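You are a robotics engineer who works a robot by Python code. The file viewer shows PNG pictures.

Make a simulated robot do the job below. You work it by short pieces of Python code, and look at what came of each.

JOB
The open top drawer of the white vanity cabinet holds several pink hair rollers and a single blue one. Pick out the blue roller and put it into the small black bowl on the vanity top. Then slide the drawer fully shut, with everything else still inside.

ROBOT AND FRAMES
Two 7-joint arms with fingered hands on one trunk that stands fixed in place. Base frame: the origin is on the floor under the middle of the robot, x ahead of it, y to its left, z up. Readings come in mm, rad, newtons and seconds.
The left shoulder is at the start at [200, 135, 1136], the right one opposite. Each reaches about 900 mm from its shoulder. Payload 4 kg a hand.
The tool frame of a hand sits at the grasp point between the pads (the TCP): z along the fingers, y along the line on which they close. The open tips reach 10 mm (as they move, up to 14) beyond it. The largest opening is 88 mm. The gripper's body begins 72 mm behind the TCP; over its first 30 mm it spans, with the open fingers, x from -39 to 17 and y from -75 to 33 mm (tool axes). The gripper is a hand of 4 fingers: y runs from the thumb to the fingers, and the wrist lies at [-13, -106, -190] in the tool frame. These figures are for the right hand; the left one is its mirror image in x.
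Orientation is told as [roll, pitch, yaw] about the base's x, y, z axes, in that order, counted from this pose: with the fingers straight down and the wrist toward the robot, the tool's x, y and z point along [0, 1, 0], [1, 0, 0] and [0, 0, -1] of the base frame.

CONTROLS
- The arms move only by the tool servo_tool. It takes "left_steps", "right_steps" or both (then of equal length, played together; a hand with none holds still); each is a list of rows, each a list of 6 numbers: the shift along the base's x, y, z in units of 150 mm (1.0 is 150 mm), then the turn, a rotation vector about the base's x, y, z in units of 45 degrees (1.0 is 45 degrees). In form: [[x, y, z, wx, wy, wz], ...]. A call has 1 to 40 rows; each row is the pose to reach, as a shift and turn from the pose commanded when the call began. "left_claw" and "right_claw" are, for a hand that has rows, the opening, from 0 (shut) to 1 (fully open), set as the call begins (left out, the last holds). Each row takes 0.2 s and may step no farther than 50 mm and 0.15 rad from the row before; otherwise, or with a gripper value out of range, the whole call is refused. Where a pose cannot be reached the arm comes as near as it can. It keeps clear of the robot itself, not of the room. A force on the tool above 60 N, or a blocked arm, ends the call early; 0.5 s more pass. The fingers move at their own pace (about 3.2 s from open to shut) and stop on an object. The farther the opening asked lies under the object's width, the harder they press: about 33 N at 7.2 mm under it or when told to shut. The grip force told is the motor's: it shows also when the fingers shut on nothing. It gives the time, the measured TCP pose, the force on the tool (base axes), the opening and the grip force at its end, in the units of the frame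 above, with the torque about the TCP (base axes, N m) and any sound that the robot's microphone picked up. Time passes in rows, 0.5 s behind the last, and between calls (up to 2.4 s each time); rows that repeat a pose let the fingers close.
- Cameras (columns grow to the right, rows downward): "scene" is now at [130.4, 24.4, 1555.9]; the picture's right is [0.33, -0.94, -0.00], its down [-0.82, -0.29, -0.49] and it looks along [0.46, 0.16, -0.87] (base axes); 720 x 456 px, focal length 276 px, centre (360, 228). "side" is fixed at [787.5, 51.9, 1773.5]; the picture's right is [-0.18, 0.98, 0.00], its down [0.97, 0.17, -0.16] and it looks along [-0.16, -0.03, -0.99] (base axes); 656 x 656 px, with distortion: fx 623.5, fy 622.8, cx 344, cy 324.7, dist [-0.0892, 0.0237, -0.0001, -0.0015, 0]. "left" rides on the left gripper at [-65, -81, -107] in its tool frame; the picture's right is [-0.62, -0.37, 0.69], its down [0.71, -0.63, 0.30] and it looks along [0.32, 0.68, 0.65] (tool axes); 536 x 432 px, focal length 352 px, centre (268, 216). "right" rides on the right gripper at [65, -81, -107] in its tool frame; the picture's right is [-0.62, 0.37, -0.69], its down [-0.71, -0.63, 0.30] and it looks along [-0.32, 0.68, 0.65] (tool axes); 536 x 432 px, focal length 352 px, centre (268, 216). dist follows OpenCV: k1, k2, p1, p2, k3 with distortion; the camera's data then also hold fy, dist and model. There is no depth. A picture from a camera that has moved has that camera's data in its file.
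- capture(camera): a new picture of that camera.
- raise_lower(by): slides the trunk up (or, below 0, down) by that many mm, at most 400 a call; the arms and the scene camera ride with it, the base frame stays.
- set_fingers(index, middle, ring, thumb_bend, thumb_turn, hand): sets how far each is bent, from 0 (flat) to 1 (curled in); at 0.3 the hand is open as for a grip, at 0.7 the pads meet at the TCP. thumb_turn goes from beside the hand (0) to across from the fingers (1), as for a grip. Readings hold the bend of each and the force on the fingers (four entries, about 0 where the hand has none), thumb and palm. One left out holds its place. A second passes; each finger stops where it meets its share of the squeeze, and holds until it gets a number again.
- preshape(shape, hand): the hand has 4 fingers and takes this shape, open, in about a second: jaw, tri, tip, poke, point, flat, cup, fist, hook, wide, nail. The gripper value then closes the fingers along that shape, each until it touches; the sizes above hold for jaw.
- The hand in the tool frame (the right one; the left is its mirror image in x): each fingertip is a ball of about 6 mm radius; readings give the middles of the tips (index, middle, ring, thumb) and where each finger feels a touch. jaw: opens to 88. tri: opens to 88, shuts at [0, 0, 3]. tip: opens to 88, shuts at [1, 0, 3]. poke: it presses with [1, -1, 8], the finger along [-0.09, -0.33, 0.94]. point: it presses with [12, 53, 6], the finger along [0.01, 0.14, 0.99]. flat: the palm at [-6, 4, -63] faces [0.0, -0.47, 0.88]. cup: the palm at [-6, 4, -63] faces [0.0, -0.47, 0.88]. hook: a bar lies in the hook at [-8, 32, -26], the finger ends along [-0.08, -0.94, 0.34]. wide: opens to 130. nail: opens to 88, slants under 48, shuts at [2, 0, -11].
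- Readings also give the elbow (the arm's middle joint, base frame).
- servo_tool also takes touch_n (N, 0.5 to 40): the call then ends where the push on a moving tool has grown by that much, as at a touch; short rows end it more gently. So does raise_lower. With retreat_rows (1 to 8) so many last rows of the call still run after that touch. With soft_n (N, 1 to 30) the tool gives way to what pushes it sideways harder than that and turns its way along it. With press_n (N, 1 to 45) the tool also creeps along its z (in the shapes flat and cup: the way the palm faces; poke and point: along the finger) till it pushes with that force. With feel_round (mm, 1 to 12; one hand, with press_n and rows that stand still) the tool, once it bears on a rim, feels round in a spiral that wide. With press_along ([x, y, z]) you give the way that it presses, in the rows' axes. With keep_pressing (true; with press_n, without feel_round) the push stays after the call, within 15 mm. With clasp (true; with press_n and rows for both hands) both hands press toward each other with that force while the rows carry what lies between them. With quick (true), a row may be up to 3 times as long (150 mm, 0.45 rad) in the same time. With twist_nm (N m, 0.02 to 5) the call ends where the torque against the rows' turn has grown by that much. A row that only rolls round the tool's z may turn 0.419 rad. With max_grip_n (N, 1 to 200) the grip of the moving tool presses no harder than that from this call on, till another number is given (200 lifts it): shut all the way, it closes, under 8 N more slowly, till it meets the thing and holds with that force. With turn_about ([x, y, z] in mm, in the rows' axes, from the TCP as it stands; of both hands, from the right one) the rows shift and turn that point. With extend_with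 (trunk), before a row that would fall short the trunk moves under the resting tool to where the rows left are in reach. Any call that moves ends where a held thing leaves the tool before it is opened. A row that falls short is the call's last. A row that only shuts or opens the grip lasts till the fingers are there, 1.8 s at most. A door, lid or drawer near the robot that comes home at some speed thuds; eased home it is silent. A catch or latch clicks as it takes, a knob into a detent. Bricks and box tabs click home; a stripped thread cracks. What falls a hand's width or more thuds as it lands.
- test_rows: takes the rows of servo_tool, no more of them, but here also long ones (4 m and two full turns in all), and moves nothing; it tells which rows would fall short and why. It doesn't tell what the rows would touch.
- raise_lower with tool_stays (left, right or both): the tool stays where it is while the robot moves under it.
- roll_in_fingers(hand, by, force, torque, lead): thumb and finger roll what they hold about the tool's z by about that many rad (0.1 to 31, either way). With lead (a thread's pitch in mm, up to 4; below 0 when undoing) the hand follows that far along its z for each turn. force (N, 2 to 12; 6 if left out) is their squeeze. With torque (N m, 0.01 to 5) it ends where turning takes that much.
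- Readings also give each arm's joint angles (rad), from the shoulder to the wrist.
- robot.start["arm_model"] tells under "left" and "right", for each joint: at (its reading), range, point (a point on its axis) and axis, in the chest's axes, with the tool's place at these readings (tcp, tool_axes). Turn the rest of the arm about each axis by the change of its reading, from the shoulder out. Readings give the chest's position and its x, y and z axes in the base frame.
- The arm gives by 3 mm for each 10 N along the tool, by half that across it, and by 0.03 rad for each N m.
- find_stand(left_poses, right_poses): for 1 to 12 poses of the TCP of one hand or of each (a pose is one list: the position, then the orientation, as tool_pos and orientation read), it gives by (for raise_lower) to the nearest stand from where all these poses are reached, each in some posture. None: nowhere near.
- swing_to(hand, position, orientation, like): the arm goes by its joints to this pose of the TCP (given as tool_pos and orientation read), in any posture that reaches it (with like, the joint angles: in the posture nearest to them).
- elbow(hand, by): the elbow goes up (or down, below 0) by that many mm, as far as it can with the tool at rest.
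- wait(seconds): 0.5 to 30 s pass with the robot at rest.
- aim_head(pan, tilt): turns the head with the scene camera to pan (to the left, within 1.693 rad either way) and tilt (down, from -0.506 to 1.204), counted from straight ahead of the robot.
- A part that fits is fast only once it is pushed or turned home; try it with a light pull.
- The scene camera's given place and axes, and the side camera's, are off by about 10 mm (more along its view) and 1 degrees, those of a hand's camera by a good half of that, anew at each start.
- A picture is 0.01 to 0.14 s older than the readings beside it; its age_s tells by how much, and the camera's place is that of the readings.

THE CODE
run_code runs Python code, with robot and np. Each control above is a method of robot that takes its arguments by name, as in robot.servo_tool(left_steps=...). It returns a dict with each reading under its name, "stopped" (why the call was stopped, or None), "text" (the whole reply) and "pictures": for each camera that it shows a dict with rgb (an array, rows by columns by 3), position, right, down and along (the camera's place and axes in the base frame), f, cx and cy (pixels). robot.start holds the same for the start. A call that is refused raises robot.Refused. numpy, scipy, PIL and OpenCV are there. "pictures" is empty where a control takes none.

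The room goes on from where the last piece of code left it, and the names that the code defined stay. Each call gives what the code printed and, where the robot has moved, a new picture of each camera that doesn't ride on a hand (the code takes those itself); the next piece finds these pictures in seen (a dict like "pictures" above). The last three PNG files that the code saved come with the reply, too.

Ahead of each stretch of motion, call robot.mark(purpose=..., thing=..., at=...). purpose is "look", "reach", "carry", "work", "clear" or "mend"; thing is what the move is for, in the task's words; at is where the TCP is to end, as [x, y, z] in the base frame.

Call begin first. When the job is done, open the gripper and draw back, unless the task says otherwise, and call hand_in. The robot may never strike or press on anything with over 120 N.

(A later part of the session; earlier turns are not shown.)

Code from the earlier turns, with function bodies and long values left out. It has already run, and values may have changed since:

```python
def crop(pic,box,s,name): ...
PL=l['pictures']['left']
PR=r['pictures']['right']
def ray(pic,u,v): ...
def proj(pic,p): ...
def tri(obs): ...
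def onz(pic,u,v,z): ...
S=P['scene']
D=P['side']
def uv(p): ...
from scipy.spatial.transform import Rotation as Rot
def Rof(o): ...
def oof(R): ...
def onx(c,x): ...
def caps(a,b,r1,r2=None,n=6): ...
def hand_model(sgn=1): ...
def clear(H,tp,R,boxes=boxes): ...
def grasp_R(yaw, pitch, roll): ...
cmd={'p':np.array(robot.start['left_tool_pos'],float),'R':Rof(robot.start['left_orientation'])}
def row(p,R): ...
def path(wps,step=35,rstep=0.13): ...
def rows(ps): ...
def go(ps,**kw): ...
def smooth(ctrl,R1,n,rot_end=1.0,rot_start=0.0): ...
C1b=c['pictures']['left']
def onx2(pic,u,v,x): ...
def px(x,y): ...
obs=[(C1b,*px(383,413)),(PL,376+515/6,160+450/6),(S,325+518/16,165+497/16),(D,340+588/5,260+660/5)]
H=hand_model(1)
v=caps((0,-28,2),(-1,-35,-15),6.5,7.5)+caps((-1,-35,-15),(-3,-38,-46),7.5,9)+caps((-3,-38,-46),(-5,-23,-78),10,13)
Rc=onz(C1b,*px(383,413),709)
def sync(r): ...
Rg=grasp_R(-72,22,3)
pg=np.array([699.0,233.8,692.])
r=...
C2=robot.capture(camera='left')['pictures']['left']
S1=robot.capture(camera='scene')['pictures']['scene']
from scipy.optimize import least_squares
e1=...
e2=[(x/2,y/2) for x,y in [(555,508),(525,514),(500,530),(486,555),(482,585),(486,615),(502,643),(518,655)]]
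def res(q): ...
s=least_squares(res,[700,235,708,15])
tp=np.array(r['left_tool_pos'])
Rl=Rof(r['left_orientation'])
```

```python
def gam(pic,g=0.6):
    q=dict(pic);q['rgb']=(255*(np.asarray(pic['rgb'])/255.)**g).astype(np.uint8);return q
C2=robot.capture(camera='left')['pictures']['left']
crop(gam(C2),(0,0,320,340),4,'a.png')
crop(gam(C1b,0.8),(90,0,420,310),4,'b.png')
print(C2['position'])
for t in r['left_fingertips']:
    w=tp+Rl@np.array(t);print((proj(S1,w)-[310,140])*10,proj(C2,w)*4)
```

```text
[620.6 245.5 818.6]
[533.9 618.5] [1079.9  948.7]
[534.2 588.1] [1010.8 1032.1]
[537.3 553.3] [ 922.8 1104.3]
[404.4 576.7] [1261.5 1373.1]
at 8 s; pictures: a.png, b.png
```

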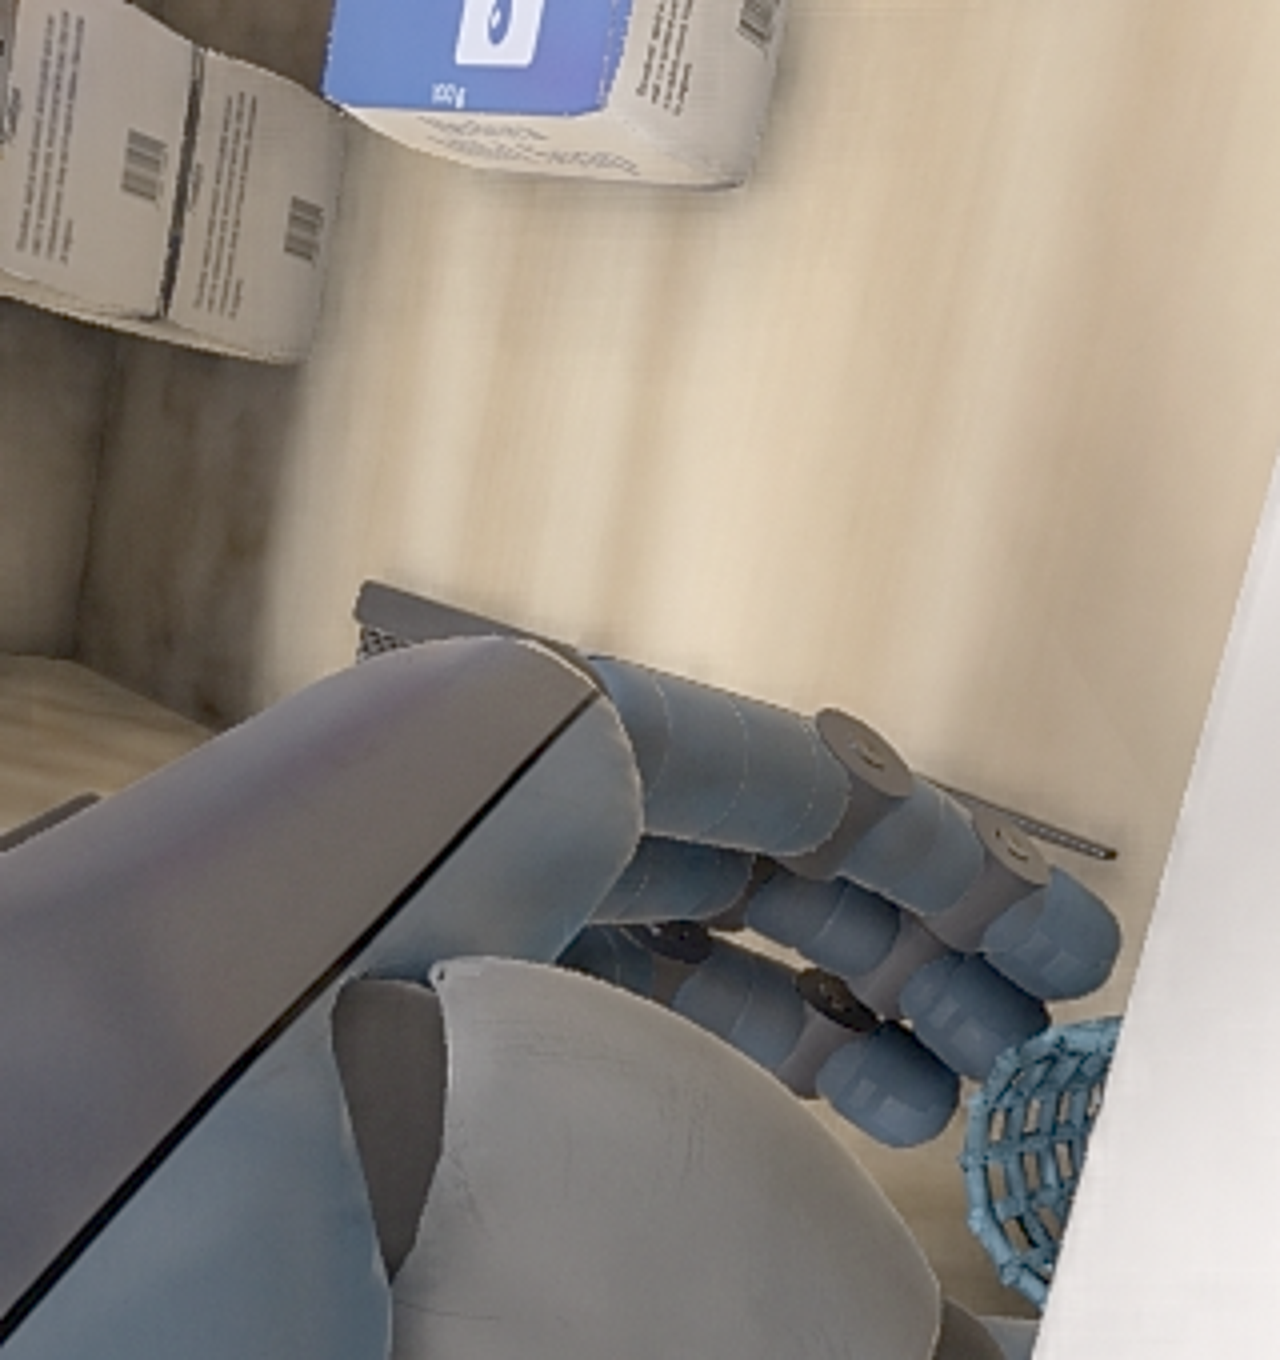

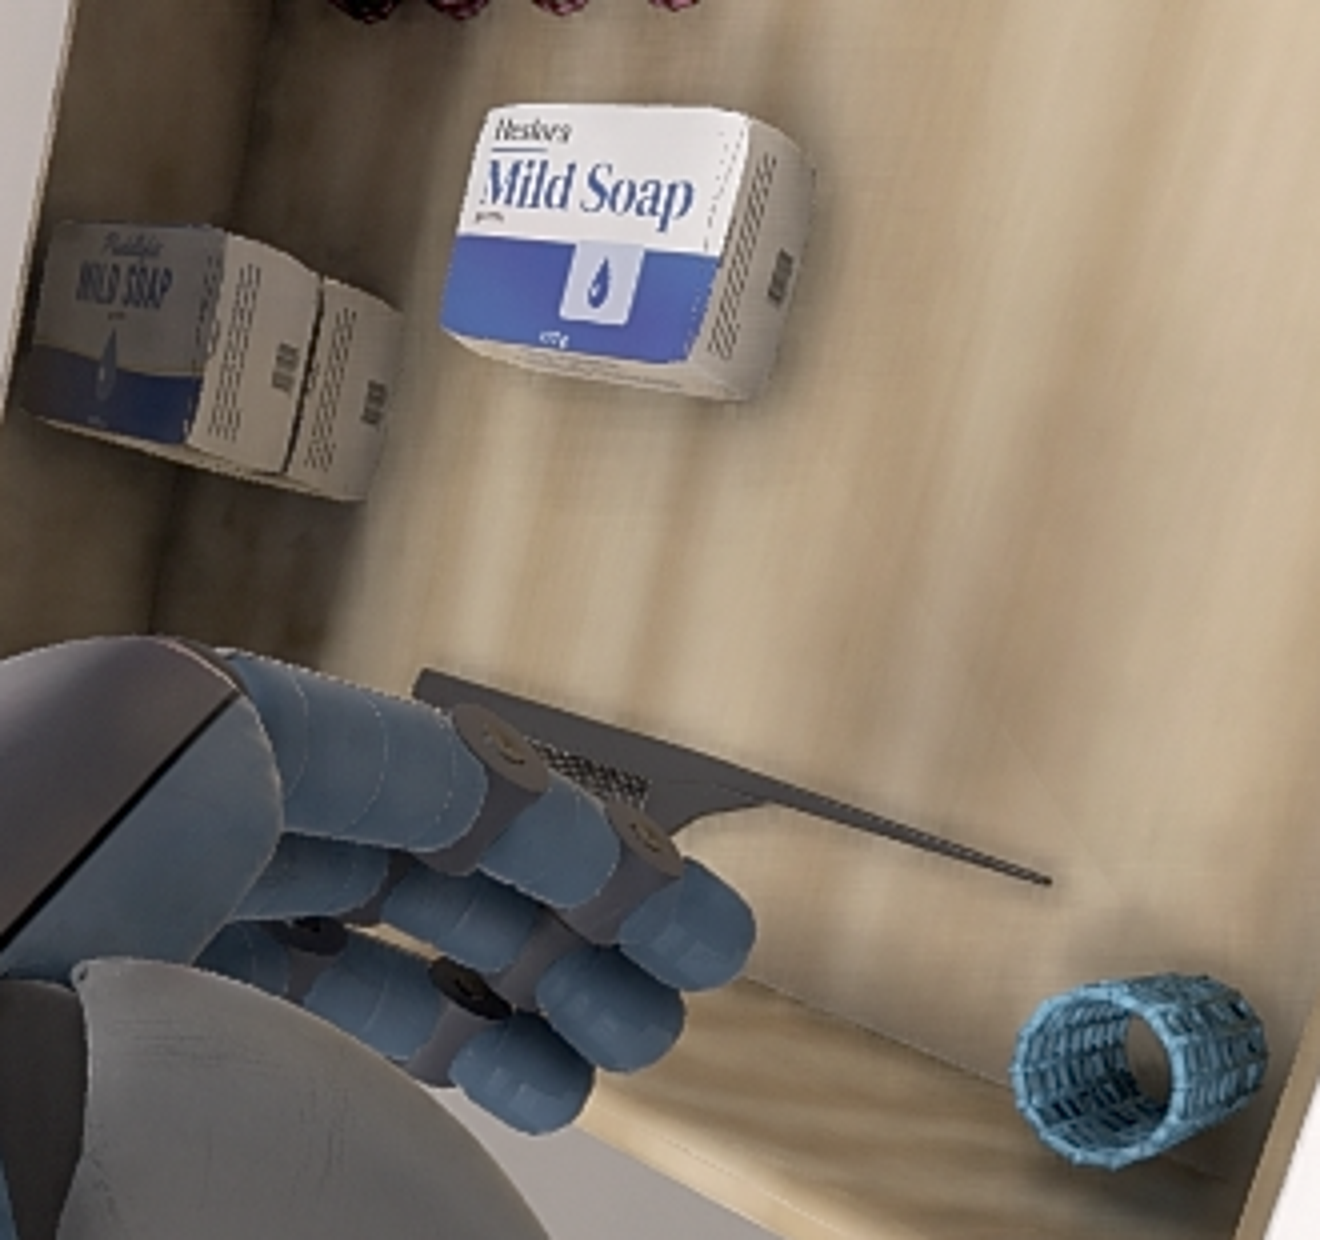

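```python
def a2(x,y): return (C2,'L',x/4,y/4)
def a1(x,y): return (C1b,'L',90+x/4,y/4)
OB={
'combtip':[a2(1117,856),a1(1052,882),(PL,'L',376+707/6,160+353/6),(S,'S',325+705/16,165+652/16),(D,'D',340+438/5,260+677/5)],
'combhead':[a2(364,580),a1(421,668),(PL,'L',336+807/5,481/5),(PR,'R',138/2,181/2)],
'bar1':[a2(144,166),a1(285,367)],'bar2':[a2(303,228),a1(374,403)],
'sq1':[a2(455,63),a1(559,317)],'sq2':[a2(532,68),a1(628,325)],
'drop':[a2(499,18),a1(599,287),(D,'D',130+791/4,330+245/4),(PR,'R',68/2,253/2)],
'soapc':[a2(326,100),a1(441,328),(PR,'R',144/2,250/2)],
'rtop':[(C1b,'L',*px(383,413)),(PL,'L',376+515/6,160+450/6),(S,'S',325+518/16,165+497/16),(D,'D',340+588/5,260+660/5)],
'front_in':[(PL,'L',376+103/6,160+560/6),(S,'S',325+212/16,165+155/16),(D,'D',340+860/5,260+686/5)],
'front_out':[(PL,'L',376+97/6,160+641/6),(S,'S',325+140/16,165+195/16),(D,'D',340+900/5,260+658/5)],
'joint':[(PL,'L',376+243/6,160+621/6),(C1b,'L',826/2,787/2),(D,'D',340+828/5,260+583/5)],
'frontR_in':[(S,'S',320+364/5,120+748/5),(D,'D',230+553/4,180+96/4)],
'frontR_out':[(S,'S',320+342/5,120+760/5),(D,'D',230+585/4,180+74/4)],
'bowl':[(S,'S',320+830/5,120+130/5),(D,'D',130+250/4,330+611/4),(PR,'R',453/2,199/2)],
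'redcomb':[(S,'S',320+615/5,120+293/5),(D,'D',130+620/4,330+286/4),(PR,'R',232/2,191/2)],
'handleL':[(S,'S',320+126/5,120+535/5),(D,'D',340+642/5,260+262/5)],
'handleR':[(S,'S',320+180/5,120+634/5),(D,'D',340+497/5,260+67/5)],
'pothandle':[(S,'S',320+946/5,120+186/5),(D,'D',130+110/4,330+296/4),(PR,'R',503/2,270/2)],
'pothandle2':[(S,'S',320+846/5,120+238/5),(D,'D',130+288/4,330+157/4),(PR,'R',414/2,253/2)],
'ctrcorner':[(S,'S',352.5,79),(PL,'L',216.5,133)],
'stain':[(PL,'L',304.5,59),(D,'D',401,640)],
}
tp0=np.array(robot.start['left_tool_pos']);Rl0=Rof(robot.start['left_orientation']);ft0=[tp0+Rl0@np.array(t) for t in robot.start['left_fingertips']]
KN=[(ft0[0],D,'D',540+243/7,170+930/7,1.5),(ft0[3],D,'D',540+335/7,170+335/7,1.5),(ft0[3],S,'S',270+338/10,70+775/10,1.5),(ft0[0],S,'S',270+535/10,70+495/10,1.5),
(ft0[0],PL,'L',740/3,130+222/3,4),(ft0[3],PL,'L',1020/3,130+835/3,5)]
names=list(OB);cams='LSDR'
def corr(pic,c):
    A=np.array([pic['right'],pic['down'],pic['along']]).T
    A2=A@Rot.from_rotvec(np.radians(c[3:])).as_matrix()
    q=dict(pic);q['position']=pic['position']+A@c[:3];q['right'],q['down'],q['along']=A2.T;return q
def resid(x):
    cc={k:x[6*i:6*i+6] for i,k in enumerate(cams)};out=[]
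    for k in cams:
        out+=list(cc[k]/(np.array([4,4,6,.5,.5,.5]) if k in 'LR' else np.array([7,7,12,.8,.8,.8])))
    for i,n in enumerate(names):
        p=x[25+3*i:28+3*i]
        for pic,k,u,v in OB[n]: out+=list((proj(corr(pic,cc[k]),p)-[u,v])/0.5)
    for p,pic,k,u,v,sg in KN: out+=list((proj(corr(pic,cc[k]),p)-[u,v])/sg)
    q=x[25+3*names.index('rtop'):][:3]
    for pic,ee in ((C1b,e1),(C2,e2)):
        pc=corr(pic,cc['L']);out+=[(np.linalg.norm(onz(pc,*e,q[2])[:2]-q[:2])-x[24])/0.6 for e in ee]
    return out
x0=np.r_[np.zeros(24),16,np.concatenate([tri([(p,u,v) for p,k,u,v in OB[n]])[0] for n in names])]
s=least_squares(resid,x0,loss='soft_l1');cov=np.sqrt(np.diag(np.linalg.inv(s.jac.T@s.jac)))
CC={k:s.x[6*i:6*i+6] for i,k in enumerate(cams)};print(CC,s.cost,s.x[24])
PT={n:s.x[25+3*i:28+3*i] for i,n in enumerate(names)}
for i,n in enumerate(names): print(n,PT[n],cov[25+3*i:28+3*i],[np.round(proj(corr(pic,CC[k]),PT[n])-[u,v],1).tolist() for pic,k,u,v in OB[n]])
for p,pic,k,u,v,sg in KN: print(k,proj(corr(pic,CC[k]),p)-[u,v])
print(corr(C2,CC['L'])['position'])
```

```text
{'L': array([ 1. , -4. , -0. , -0.7,  0.2,  0.2]), 'S': array([ 5.8,  4.3,  2.3, -0.2, -0.3,  0.9]), 'D': array([ 2.5,  7.8, -8.6,  0.2, -0.4,  0.3]), 'R': array([ 2.1, -0.5, -4.6, -0.5,  0.6, -0.2])} 27.542529030731167 16.440552149276364
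combtip [716.  189.5 628.2] [1.3 0.9 3.2] [[-0.0, -0.3], [0.1, 0.5], [-0.1, 0.1], [0.4, -0.4], [-0.1, -0.0]]
combhead [863.2  39.5 629.9] [2.5 1.6 2.9] [[0.1, -0.1], [0.4, -0.0], [-0.5, -1.1], [-0.1, -0.1]]
bar1 [842.  -45.7 667. ] [2.6 2.3 2.8] [[-0.0, 0.1], [0.0, -0.1]]
bar2 [842.  -45.3 632.5] [2.8 2.6 3. ] [[-0.1, 0.1], [0.1, -0.2]]
sq1 [756.7   3.4 659.3] [2.1 1.9 2.8] [[-0.1, 0.1], [0.1, -0.2]]
sq2 [740.4  20.4 659.4] [2.  1.9 2.9] [[0.1, -0.2], [-0.2, 0.4]]
drop [741.8   8.1 661.1] [1.9 1.3 2.7] [[-0.1, -0.4], [0.7, 0.7], [-0.2, 0.2], [0.2, -0.2]]
soapc [791.6 -21.1 659.4] [2.2 1.6 2.8] [[-0.4, -0.0], [0.2, 0.4], [-0.2, 2.0]]
rtop [704.5 234.9 688.5] [1.  0.9 2.8] [[-0.0, 0.1], [0.0, -0.1], [0.0, -0.2], [0.7, -0.4]]
front_in [706.7 306.  781.9] [1.2 1.2 3.1] [[-0.3, 0.0], [-0.1, 0.3], [-0.3, -0.1]]
front_out [695.4 318.8 778.5] [1.2 1.2 3. ] [[0.0, 0.1], [-0.0, -0.1], [-0.1, 0.0]]
joint [675.7 292.  782. ] [1.1 1.1 2.9] [[0.3, 0.0], [-0.0, 0.0], [0.2, 0.0]]
frontR_in [426.4  25.9 781.1] [1.9 2.  3.8] [[0.5, 0.1], [0.2, 0.0]]
frontR_out [414.8  37.3 781.9] [1.8 1.9 3.8] [[0.1, 0.0], [0.0, 0.0]]
bowl [ 915.6 -152.3  863.4] [3.4 2.4 3.7] [[-0.5, 0.2], [0.3, 0.0], [1.3, 0.2]]
redcomb [775.9 -47.1 817.2] [2.4 1.5 2.7] [[0.2, -0.1], [-0.1, 0.0], [-0.2, -0.0]]
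handleL [562.1 232.2 689.9] [1.3 1.4 4.5] [[-0.1, -0.0], [-0.0, -0.0]]
handleR [500.5 170.4 690.7] [1.5 1.6 4.5] [[-0.2, -0.0], [-0.1, -0.0]]
pothandle [ 812.1 -205.8  933.9] [3.4 2.3 3.2] [[0.0, -0.0], [-0.2, -0.0], [-0.2, -0.1]]
pothandle2 [ 754.8 -155.6  930.8] [2.9 2.  2.9] [[-0.0, 0.5], [-0.0, 0.0], [0.1, -0.1]]
ctrcorner [1187.1  420.7  821.3] [26.4  9.2 15.7] [[-0.1, -0.0], [0.0, -0.0]]
stain [1094.1  186.7  814.6] [3.  2.9 3.6] [[-0.0, 0.0], [-0.0, -0.0]]
D [ 0.5 -0.3]
D [0.  2.2]
S [-0.1 -0.3]
S [-0.9 -1. ]
L [-1.3  4.7]
L [-1.7  0.9]
[618.  242.4 818.1]
at 8 s; pictures: none, as the robot has not moved
```

```python
Lc=lambda p:corr(p,CC['L']);Sc=lambda p:corr(p,CC['S']);Dc=lambda p:corr(p,CC['D'])
R0=PT['rtop'].copy();U=PT['front_in']-PT['frontR_in'];U[2]=0;U/=np.linalg.norm(U);V=np.array([U[1],-U[0],0]);print(np.degrees(np.arctan2(U[1],U[0])))
c1=Lc(C1b)
for z in (735,740,745): print(z,'fw inner',uv(onz(c1,*px(545,905),z)),'side outer',uv(onz(c1,*px(535,1075),z)),uv(onz(Sc(S),325+312/16,165+322/16,z)),uv(onz(Dc(D),340+778/5,260+652/5,z)),'inner',uv(onz(c1,*px(0,665),z)))
print('panel',uv(onz(c1,*px(505,1185),781)),uv(onz(c1,840/2,860/2,781)),uv(onz(Lc(C2),585/2,430/2,781)),uv(onz(Lc(C2),975/2,430/2,781)))
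print('floor edge',uv(onz(c1,*px(0,340),627)),uv(onz(c1,*px(225,430),627)))
boxes={'side':((24,-47,620),(34,300,740)),'fw':((-320,-47,620),(34,-37,740)),'panel':((-340,-66,600),(52,-47,781))}
ft=np.array([tp+Rl@np.array(t) for t in r['left_fingertips']])
cen=least_squares(lambda q:np.linalg.norm(ft[[0,1,3],:2]-q[:2],axis=1)-q[2],[700,235,25]).x;print(cen)
sh=np.r_[R0[:2]-cen[:2],-19.5];print(sh)
print(clear(H,tp+sh,Rl,boxes),[uv(f+sh) for f in ft])
```

```text
44.97956159308093
735 fw inner [ 21.8 -37.3 735. ] side outer [ 35.  -40.7 735. ] [ 34.9 -35.  735. ] [ 32.3 -44.4 735. ] inner [ 24.7  12.8 735. ]
740 fw inner [ 19.9 -38.1 740. ] side outer [ 32.8 -41.4 740. ] [ 31.2 -36.3 740. ] [ 31.8 -43.3 740. ] inner [ 22.7  10.7 740. ]
745 fw inner [ 18.  -38.9 745. ] side outer [ 30.5 -42.2 745. ] [ 27.6 -37.6 745. ] [ 31.4 -42.2 745. ] inner [ 20.7   8.7 745. ]
panel [ 21.8 -47.8 781. ] [ 33.  -67.5 781. ] [-50.  -47.4 781. ] [-55.9 -66.3 781. ]
floor edge [ 24.6  71.1 627. ] [ 23.9  36.4 627. ]
[700.3 237.2  25.1]
[  4.2  -2.3 -19.5]
{'thumb': np.float64(4.3), 'fing': np.float64(10.1), 'palm': np.float64(6.5), 'wrist': np.float64(14.0), 'cam': np.float64(5.8)} [array([-17.1,  18.4, 660.2]), array([ -4.4,  24.7, 660.1]), array([  7.2,  31.6, 664.3]), array([  8.5, -23.6, 680.7])]
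at 8 s; pictures: none, as the robot has not moved
```

```python
sync(r)
pg=cmd['p']+sh
robot.mark(purpose='reach',thing='blue roller',at=list(pg))
r=go(path([(cmd['p']+[4.2,-2.3,-3],cmd['R'],3),(pg,cmd['R'],3.5)]),touch_n=2)
C3=robot.capture(camera='left')['pictures']['left']
crop(gam(C3),(0,0,536,432),2,'a.png')
S1=robot.capture(camera='scene')['pictures']['scene'];crop(gam(S1),(310,140,400,230),10,'c.png')
```

```text
clock: 10.2
left_tool_pos: [703.4, 231.0, 673.6]
left_orientation: [0.055, 0.38, -1.238]
left_contact_force: [0.4, -0.5, -0.3]
left_torque: [-0.02, 0.05, 0.03]
left_width: 40.3
left_finger_force: 0.1
left_shape: jaw
left_bend: [0.52, 0.52, 0.52, 0.5, 1.0]
left_finger forces: [0.0, 0.1, 0.0, 0.0, 0.1, 0.0]
left_fingertips: [[-5.1, 25.8, 2.4], [9.1, 26.0, 3.3], [22.7, 25.5, -0.3], [-0.4, -27.3, 1.8]]
left_joint angles: [0.218, 1.361, -0.038, 1.407, 0.806, 0.415, -2.241]
left_elbow: [549.9, 214.8, 1176.0]
left joints allow a turn about the tool's z of: [1.571, -4.014]
trunk travel left (down, up): [-591.0, 179.0]
chest position: [201.3, 1.4, 1135.2]
chest axes: [[1.0, 0.0, -0.0014], [0.0, 1.0, -0.0001], [0.0014, 0.0001, 1.0]]
head pan, tilt: [0.339, 1.063]
at 10 s; pictures: scene, side, a.png, c.png
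```

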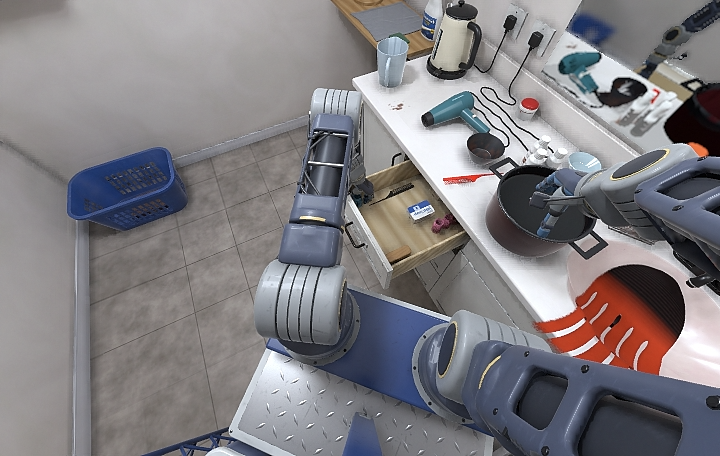

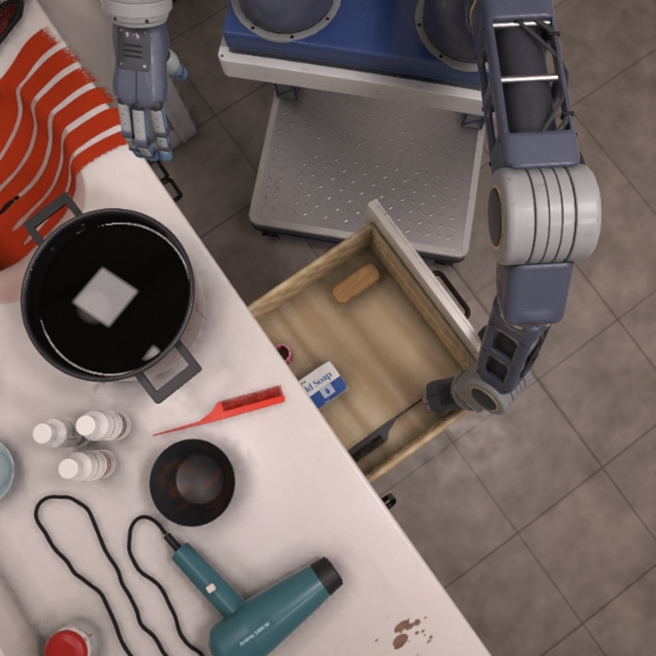

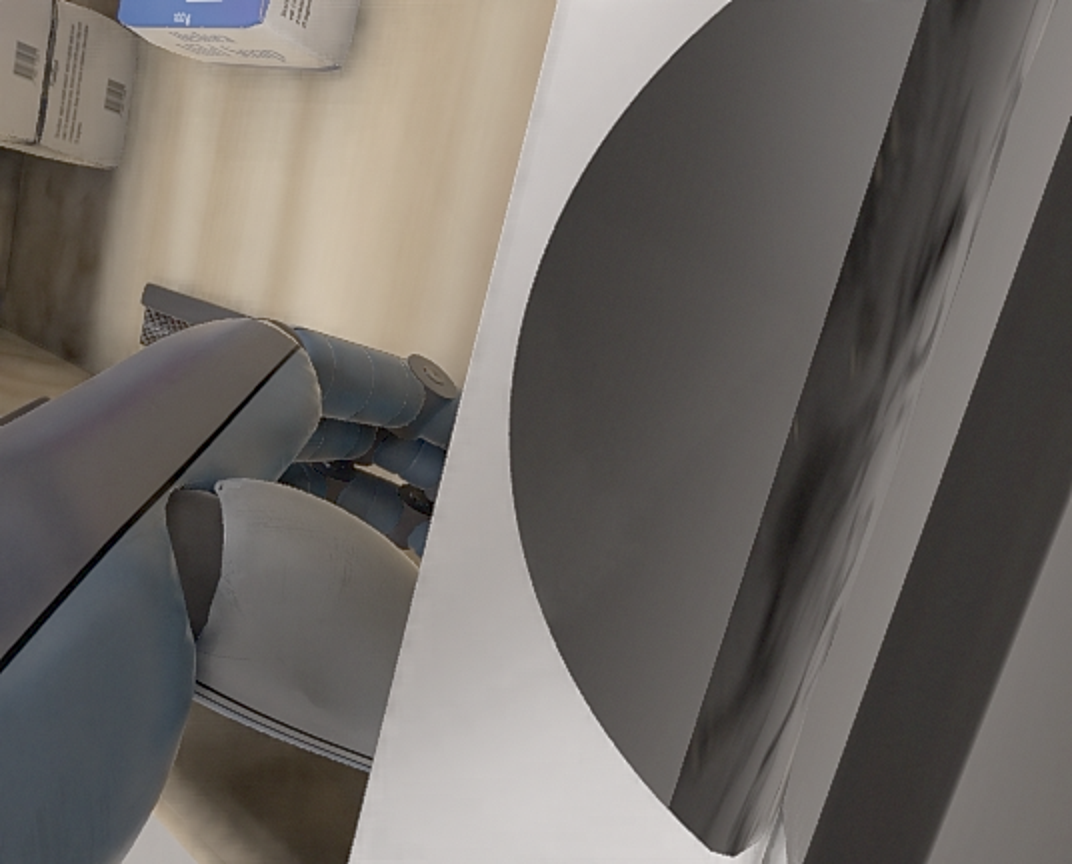

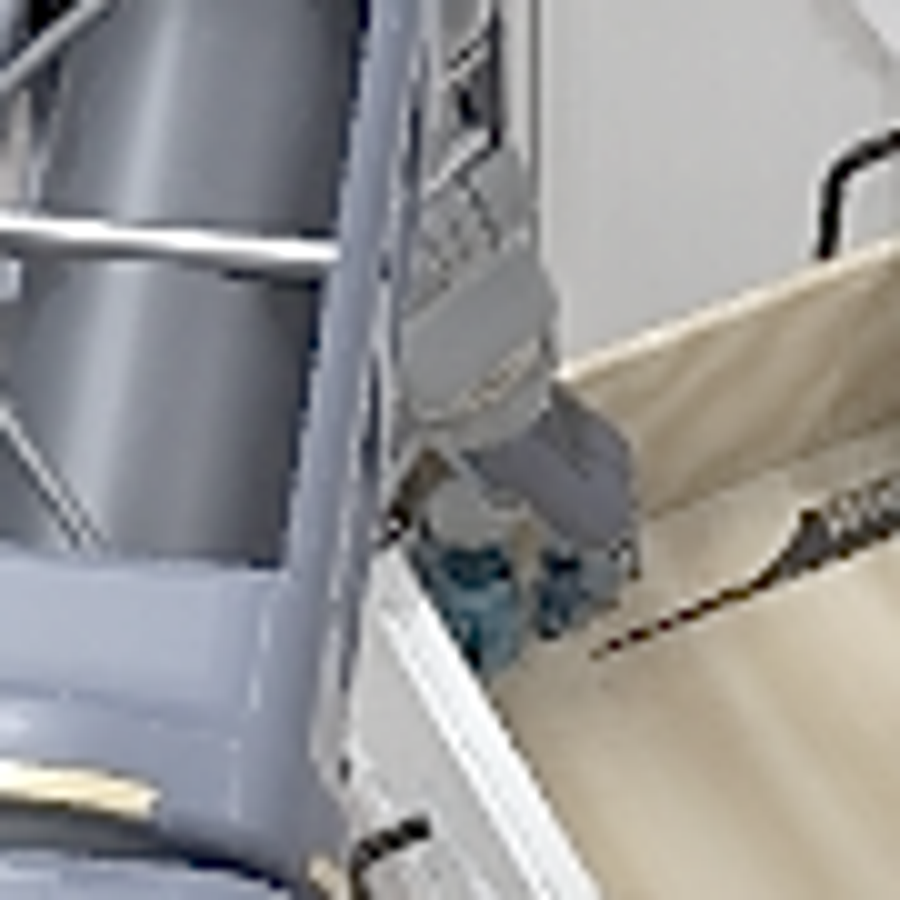

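```python
sync(r)
r=go([(cmd['p'],cmd['R'])]*2,left_claw=0.2,max_grip_n=6)
S1=robot.capture(camera='scene')['pictures']['scene'];crop(gam(S1),(310,140,400,230),10,'c.png')
```

```text
clock: 11.6
left_tool_pos: [703.5, 230.9, 673.5]
left_orientation: [0.055, 0.38, -1.238]
left_contact_force: [0.4, -0.1, -0.2]
left_mean force: [-0.1, -0.1, 0.24]
left_torque: [-0.01, -0.02, -0.03]
left_width: 27.3
left_finger_force: 4.5
left_shape: jaw
left_bend: [0.6, 0.58, 0.63, 0.57, 1.0]
left_finger forces: [1.8, 1.4, 0.0, 0.1, 3.1, 0.0]
left_fingertips: [[-4.4, 17.5, 2.9], [8.4, 19.3, 2.8], [22.0, 13.9, -0.1], [-0.5, -21.8, 2.5]]
left_touch: [[-2.5, 13.8, 3.9], [8.4, 14.8, 4.1], -, [0.9, -14.9, 0.6]]
left_joint angles: [0.218, 1.363, -0.038, 1.407, 0.806, 0.417, -2.239]
left_elbow: [549.9, 214.8, 1176.0]
left joints allow a turn about the tool's z of: [1.571, -4.014]
trunk travel left (down, up): [-591.0, 179.0]
chest position: [201.3, 1.4, 1135.1]
chest axes: [[1.0, 0.0, -0.0014], [0.0, 1.0, -0.0001], [0.0014, 0.0001, 1.0]]
head pan, tilt: [0.339, 1.063]
at 12 s; pictures: scene, side, c.png
```

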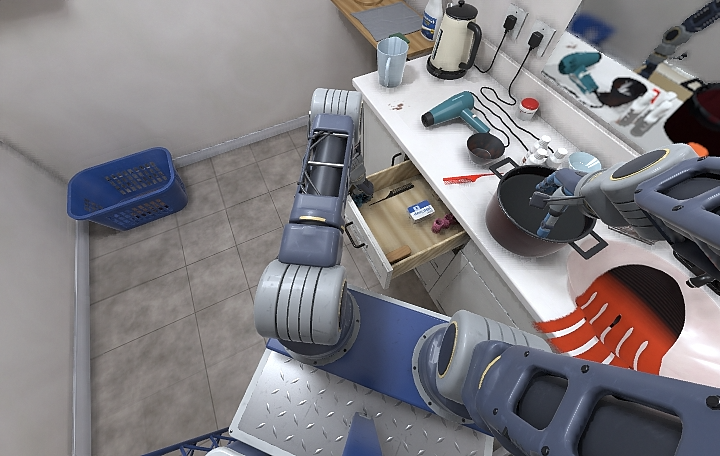

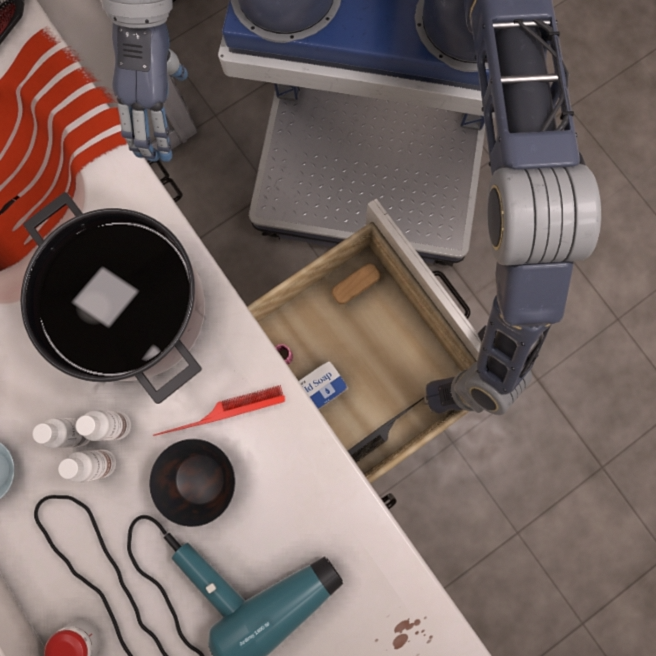

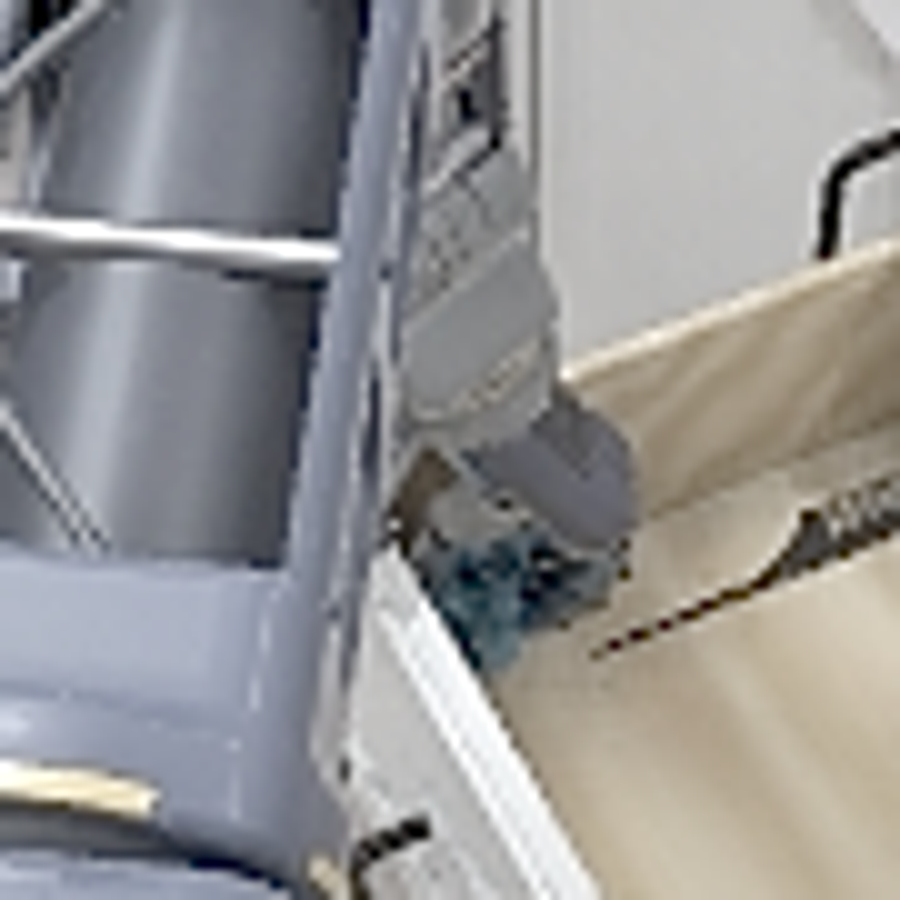

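```python
sync(r)
robot.mark(purpose='carry',thing='blue roller',at=[915,-152,870])
p0=cmd['p'].copy()
r=go(smooth([p0+[0,0,20]+6*V-4*U,p0+[0,0,100]+10*V-6*U,p0+[0,0,160]+35*V-25*U],cmd['R'],9))
C4=robot.capture(camera='left')['pictures']['left']
crop(gam(C4,0.8),(180,180,440,400),4,'a.png')
S1=robot.capture(camera='scene')['pictures']['scene'];crop(gam(S1,0.8),(320,120,410,210),10,'c.png')
```

```text
clock: 13.9
left_tool_pos: [710.1, 189.5, 832.3]
left_orientation: [0.054, 0.39, -1.24]
left_contact_force: [0.0, 0.5, 0.1]
left_torque: [0.01, -0.03, -0.02]
left_width: 25.7
left_finger_force: 4.0
left_shape: jaw
left_bend: [0.59, 0.58, 0.64, 0.57, 1.0]
left_finger forces: [1.8, 1.3, 0.0, 0.0, 3.3, 0.0]
left_fingertips: [[-6.2, 17.2, 2.9], [8.4, 19.3, 2.8], [23.7, 12.8, 0.5], [0.5, -19.9, 2.0]]
left_touch: [[-2.8, 13.3, 5.4], [8.4, 15.4, 4.1], -, [1.9, -15.7, 1.0]]
left_joint angles: [0.045, 0.976, -0.159, 1.649, 0.764, 0.555, -2.059]
left_elbow: [515.6, 156.6, 1308.5]
left joints allow a turn about the tool's z of: [2.443, -6.283]
trunk travel left (down, up): [-591.0, 179.0]
chest position: [200.9, 0.4, 1133.9]
chest axes: [[1.0, 0.0, -0.0014], [0.0, 1.0, 0.0], [0.0014, 0.0, 1.0]]
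head pan, tilt: [0.339, 1.063]
at 14 s; pictures: scene, side, a.png, c.png
```

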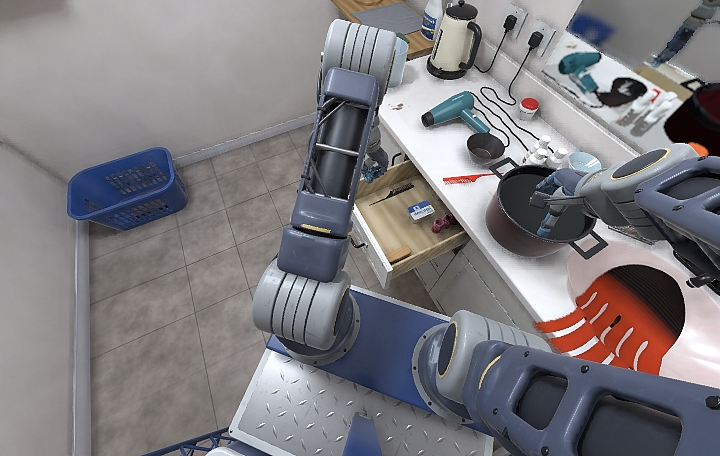

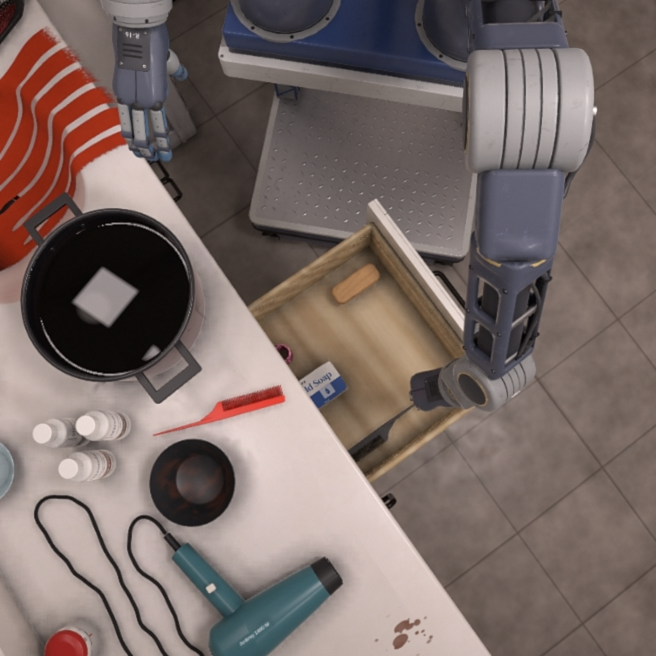

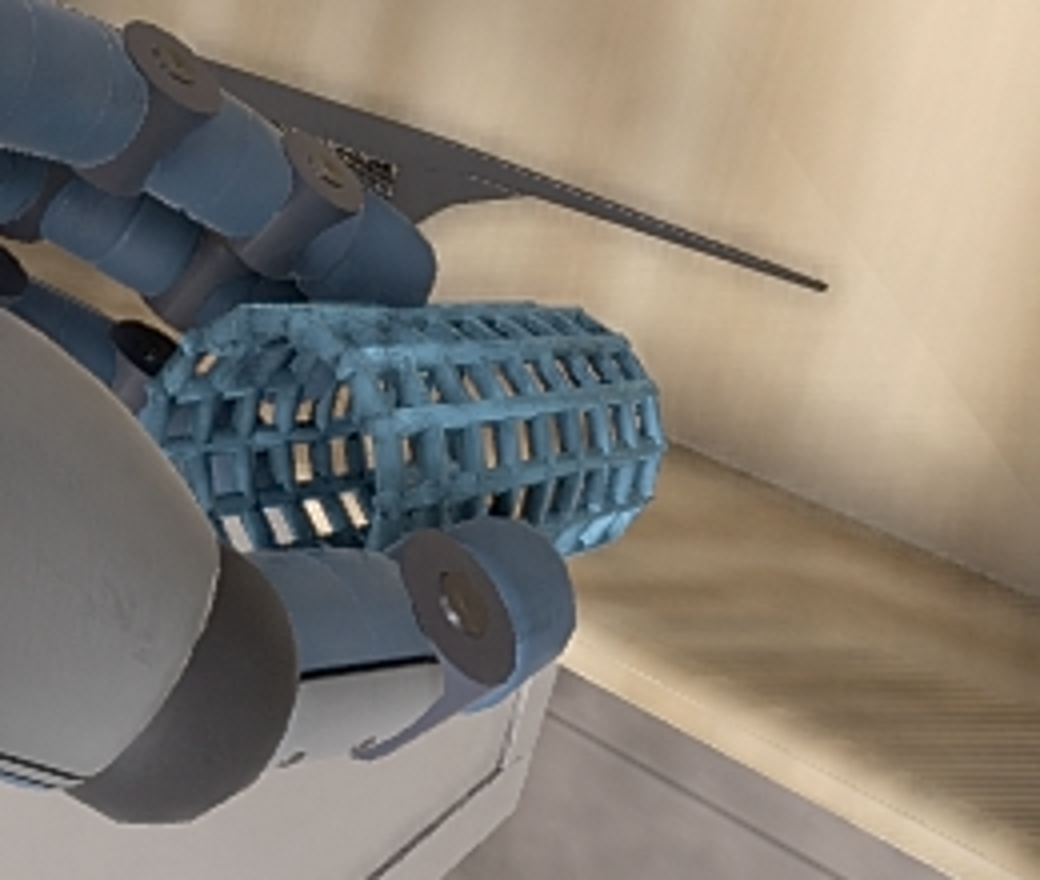

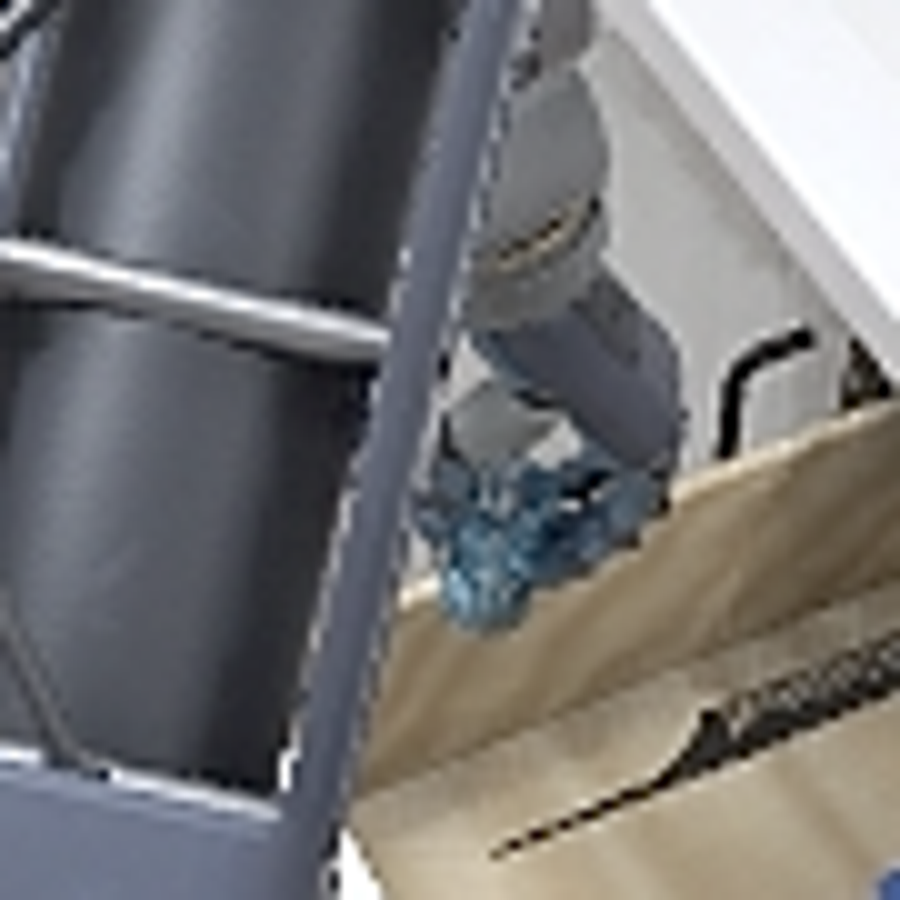

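```python
sync(r);tp=cmd['p'].copy();Rl=cmd['R'].copy();c4=Lc(C4)
top=[(243,305),(185,345),(148,395),(140,415),(352,345),(385,440),(382,520)];bot=[(580,310),(630,345),(660,400),(667,450),(655,500),(620,540),(570,555)]
def rr(q):
    a=np.array([q[0],q[1],1.]);a/=np.linalg.norm(a);c=np.array([q[3],q[4],3]);out=[(q[3]-1)/1.5,(q[4]+1)/1.5]
    for pts_,s_ in ((top,q[2]-61),(bot,q[2])):
        for x,y in pts_:
            o,d=ray(c4,180+x/4,180+y/4);o=Rl.T@(o-tp);d=Rl.T@d;cc=c+a*s_
            w=o+d*((cc-o)@a)/(d@a);out.append(np.linalg.norm(w-cc)-16)
    return out
s2=least_squares(rr,[0,.2,40,1,-1]);q=s2.x;ra=np.array([q[0],q[1],1.]);ra/=np.linalg.norm(ra);rb=np.array([q[3],q[4],3])+ra*q[2]
print(np.degrees(np.arctan(q[:2])),q,rb,np.array(rr(q)))
d=Dc(D);print('bowl rim',[onz(d,130+x/4,330+y/4,863.4) for x,y in [(79,610),(421,610),(250,436),(250,786)]],'floor',[onz(d,130+x/4,330+y/4,819) for x,y in [(186,600),(376,600),(281,599)]])
bowl=np.array([915.5,-152.5,819.])
for yaw,pit,rol in [(-25,3,0),(-25,6,0),(-25,8,0),(-25,10,0),(-35,6,0)]:
    Rb=grasp_R(yaw,pit,rol);pb=bowl-Rb@rb
    ps=[(tp+[40,-60,90],Rl),(pb+[0,0,70],Rb),(pb,Rb)]
    print(yaw,pit,pb,robot.test_rows(left_steps=rows(ps))['text'][:110])
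```

```text
[-1.1 16.1] [-0.   0.3 39.2  3.2 -0.2] [ 2.5 10.7 40.7] [ 1.5  0.5  0.1 -1.  -0.6 -0.4  0.7 -0.7 -1.3  0.  -0.3 -0.4 -0.2 -0.
 -0.1 -0.3]
bowl rim [array([ 926.9, -214.5,  863.4]), array([904.1, -91.5, 863.4]), array([ 854.2, -165.4,  863.4]), array([ 976.5, -140.3,  863.4])] floor [array([ 922. , -187.8,  819. ]), array([ 908.8, -116.2,  819. ]), array([ 915., -152.,  819.])]
-25 3 [ 906.7 -151.1  860.2] every row is in reach
left fingertips at the last pose, as now bent (base frame): [[921.0, -163.0, 856.0], [92
-25 6 [ 908.7 -152.1  860.6] every row is in reach
left fingertips at the last pose, as now bent (base frame): [[922.0, -164.0, 855.0], [93
-25 8 [ 910.  -152.7  860.8] left hand would fall short: row 2, 3 (row 2: the arm is stretched; short by 6.0 mm and 0.017 rad; no clear pos
-25 10 [ 911.3 -153.3  860.9] left hand would fall short: row 2, 3 (row 2: the arm is stretched; short by 20.0 mm and 0.052 rad; no clear po
-35 6 [ 908.9 -150.9  860.6] left hand would fall short: row 3 (row 3: the arm is stretched; short by 34.0 mm and 0.0 rad; the last pose is
at 14 s; pictures: scene, side
```

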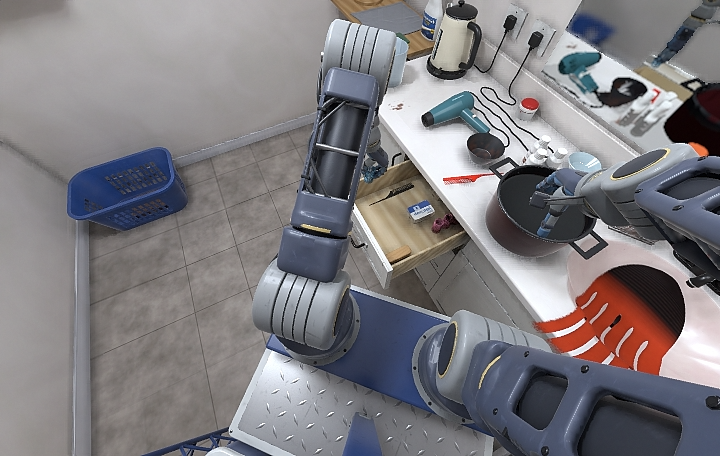

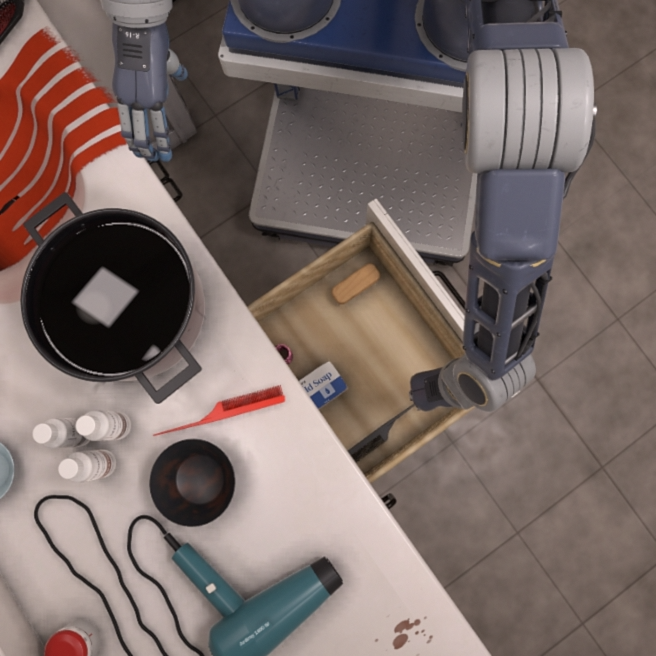

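```python
Rb=grasp_R(-27,5,0);tgt=bowl+[-7,3,0];pb=tgt-Rb@rb;print(pb)
ps=smooth([tp+[15,-40,110],pb+[-60,110,110],pb+[0,0,68]],Rb,15,0.85)
t=robot.test_rows(left_steps=rows(ps+[(pb+[0,0,30],Rb),(pb+[0,0,-4],Rb)]))['text'];print(t[:150])
if t.startswith('every'):
    robot.mark(purpose='carry',thing='blue roller',at=list(pb))
    r=go(ps)
    C5=robot.capture(camera='left')['pictures']['left']
    crop(gam(C5,0.7),(0,0,536,432),2,'a.png')
```

```text
[ 901.1 -148.5  860.4]
every row is in reach
left fingertips at the last pose, as now bent (base frame): [[914.0, -161.0, 851.0], [923.0, -148.0, 852.0], [924.0, -133.0, 856
clock: 17.3
left_tool_pos: [902.9, -147.7, 929.6]
left_orientation: [0.002, 0.088, -0.463]
left_contact_force: [0.6, -0.1, 0.7]
left_torque: [0.04, 0.02, -0.01]
left_width: 25.7
left_finger_force: 4.5
left_shape: jaw
left_bend: [0.59, 0.58, 0.64, 0.57, 1.0]
left_finger forces: [1.9, 1.3, 0.0, 0.0, 3.1, 0.0]
left_fingertips: [[-6.2, 17.2, 2.9], [8.4, 19.3, 2.8], [23.7, 12.8, 0.5], [0.5, -19.9, 2.0]]
left_touch: [[-3.4, 13.7, 5.3], [7.5, 15.3, 3.9], -, [1.3, -15.7, 1.1]]
left_joint angles: [-0.525, 1.326, -0.595, 0.651, 0.838, 0.745, -0.431]
left_elbow: [520.0, -25.3, 1194.7]
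left joints allow a turn about the tool's z of: [0.349, -0.698]
trunk travel left (down, up): [-591.0, 179.0]
chest position: [201.5, -0.3, 1136.1]
chest axes: [[1.0, 0.0, -0.0014], [0.0, 1.0, 0.0003], [0.0014, -0.0003, 1.0]]
head pan, tilt: [0.339, 1.063]
at 17 s; pictures: scene, side, a.png
```

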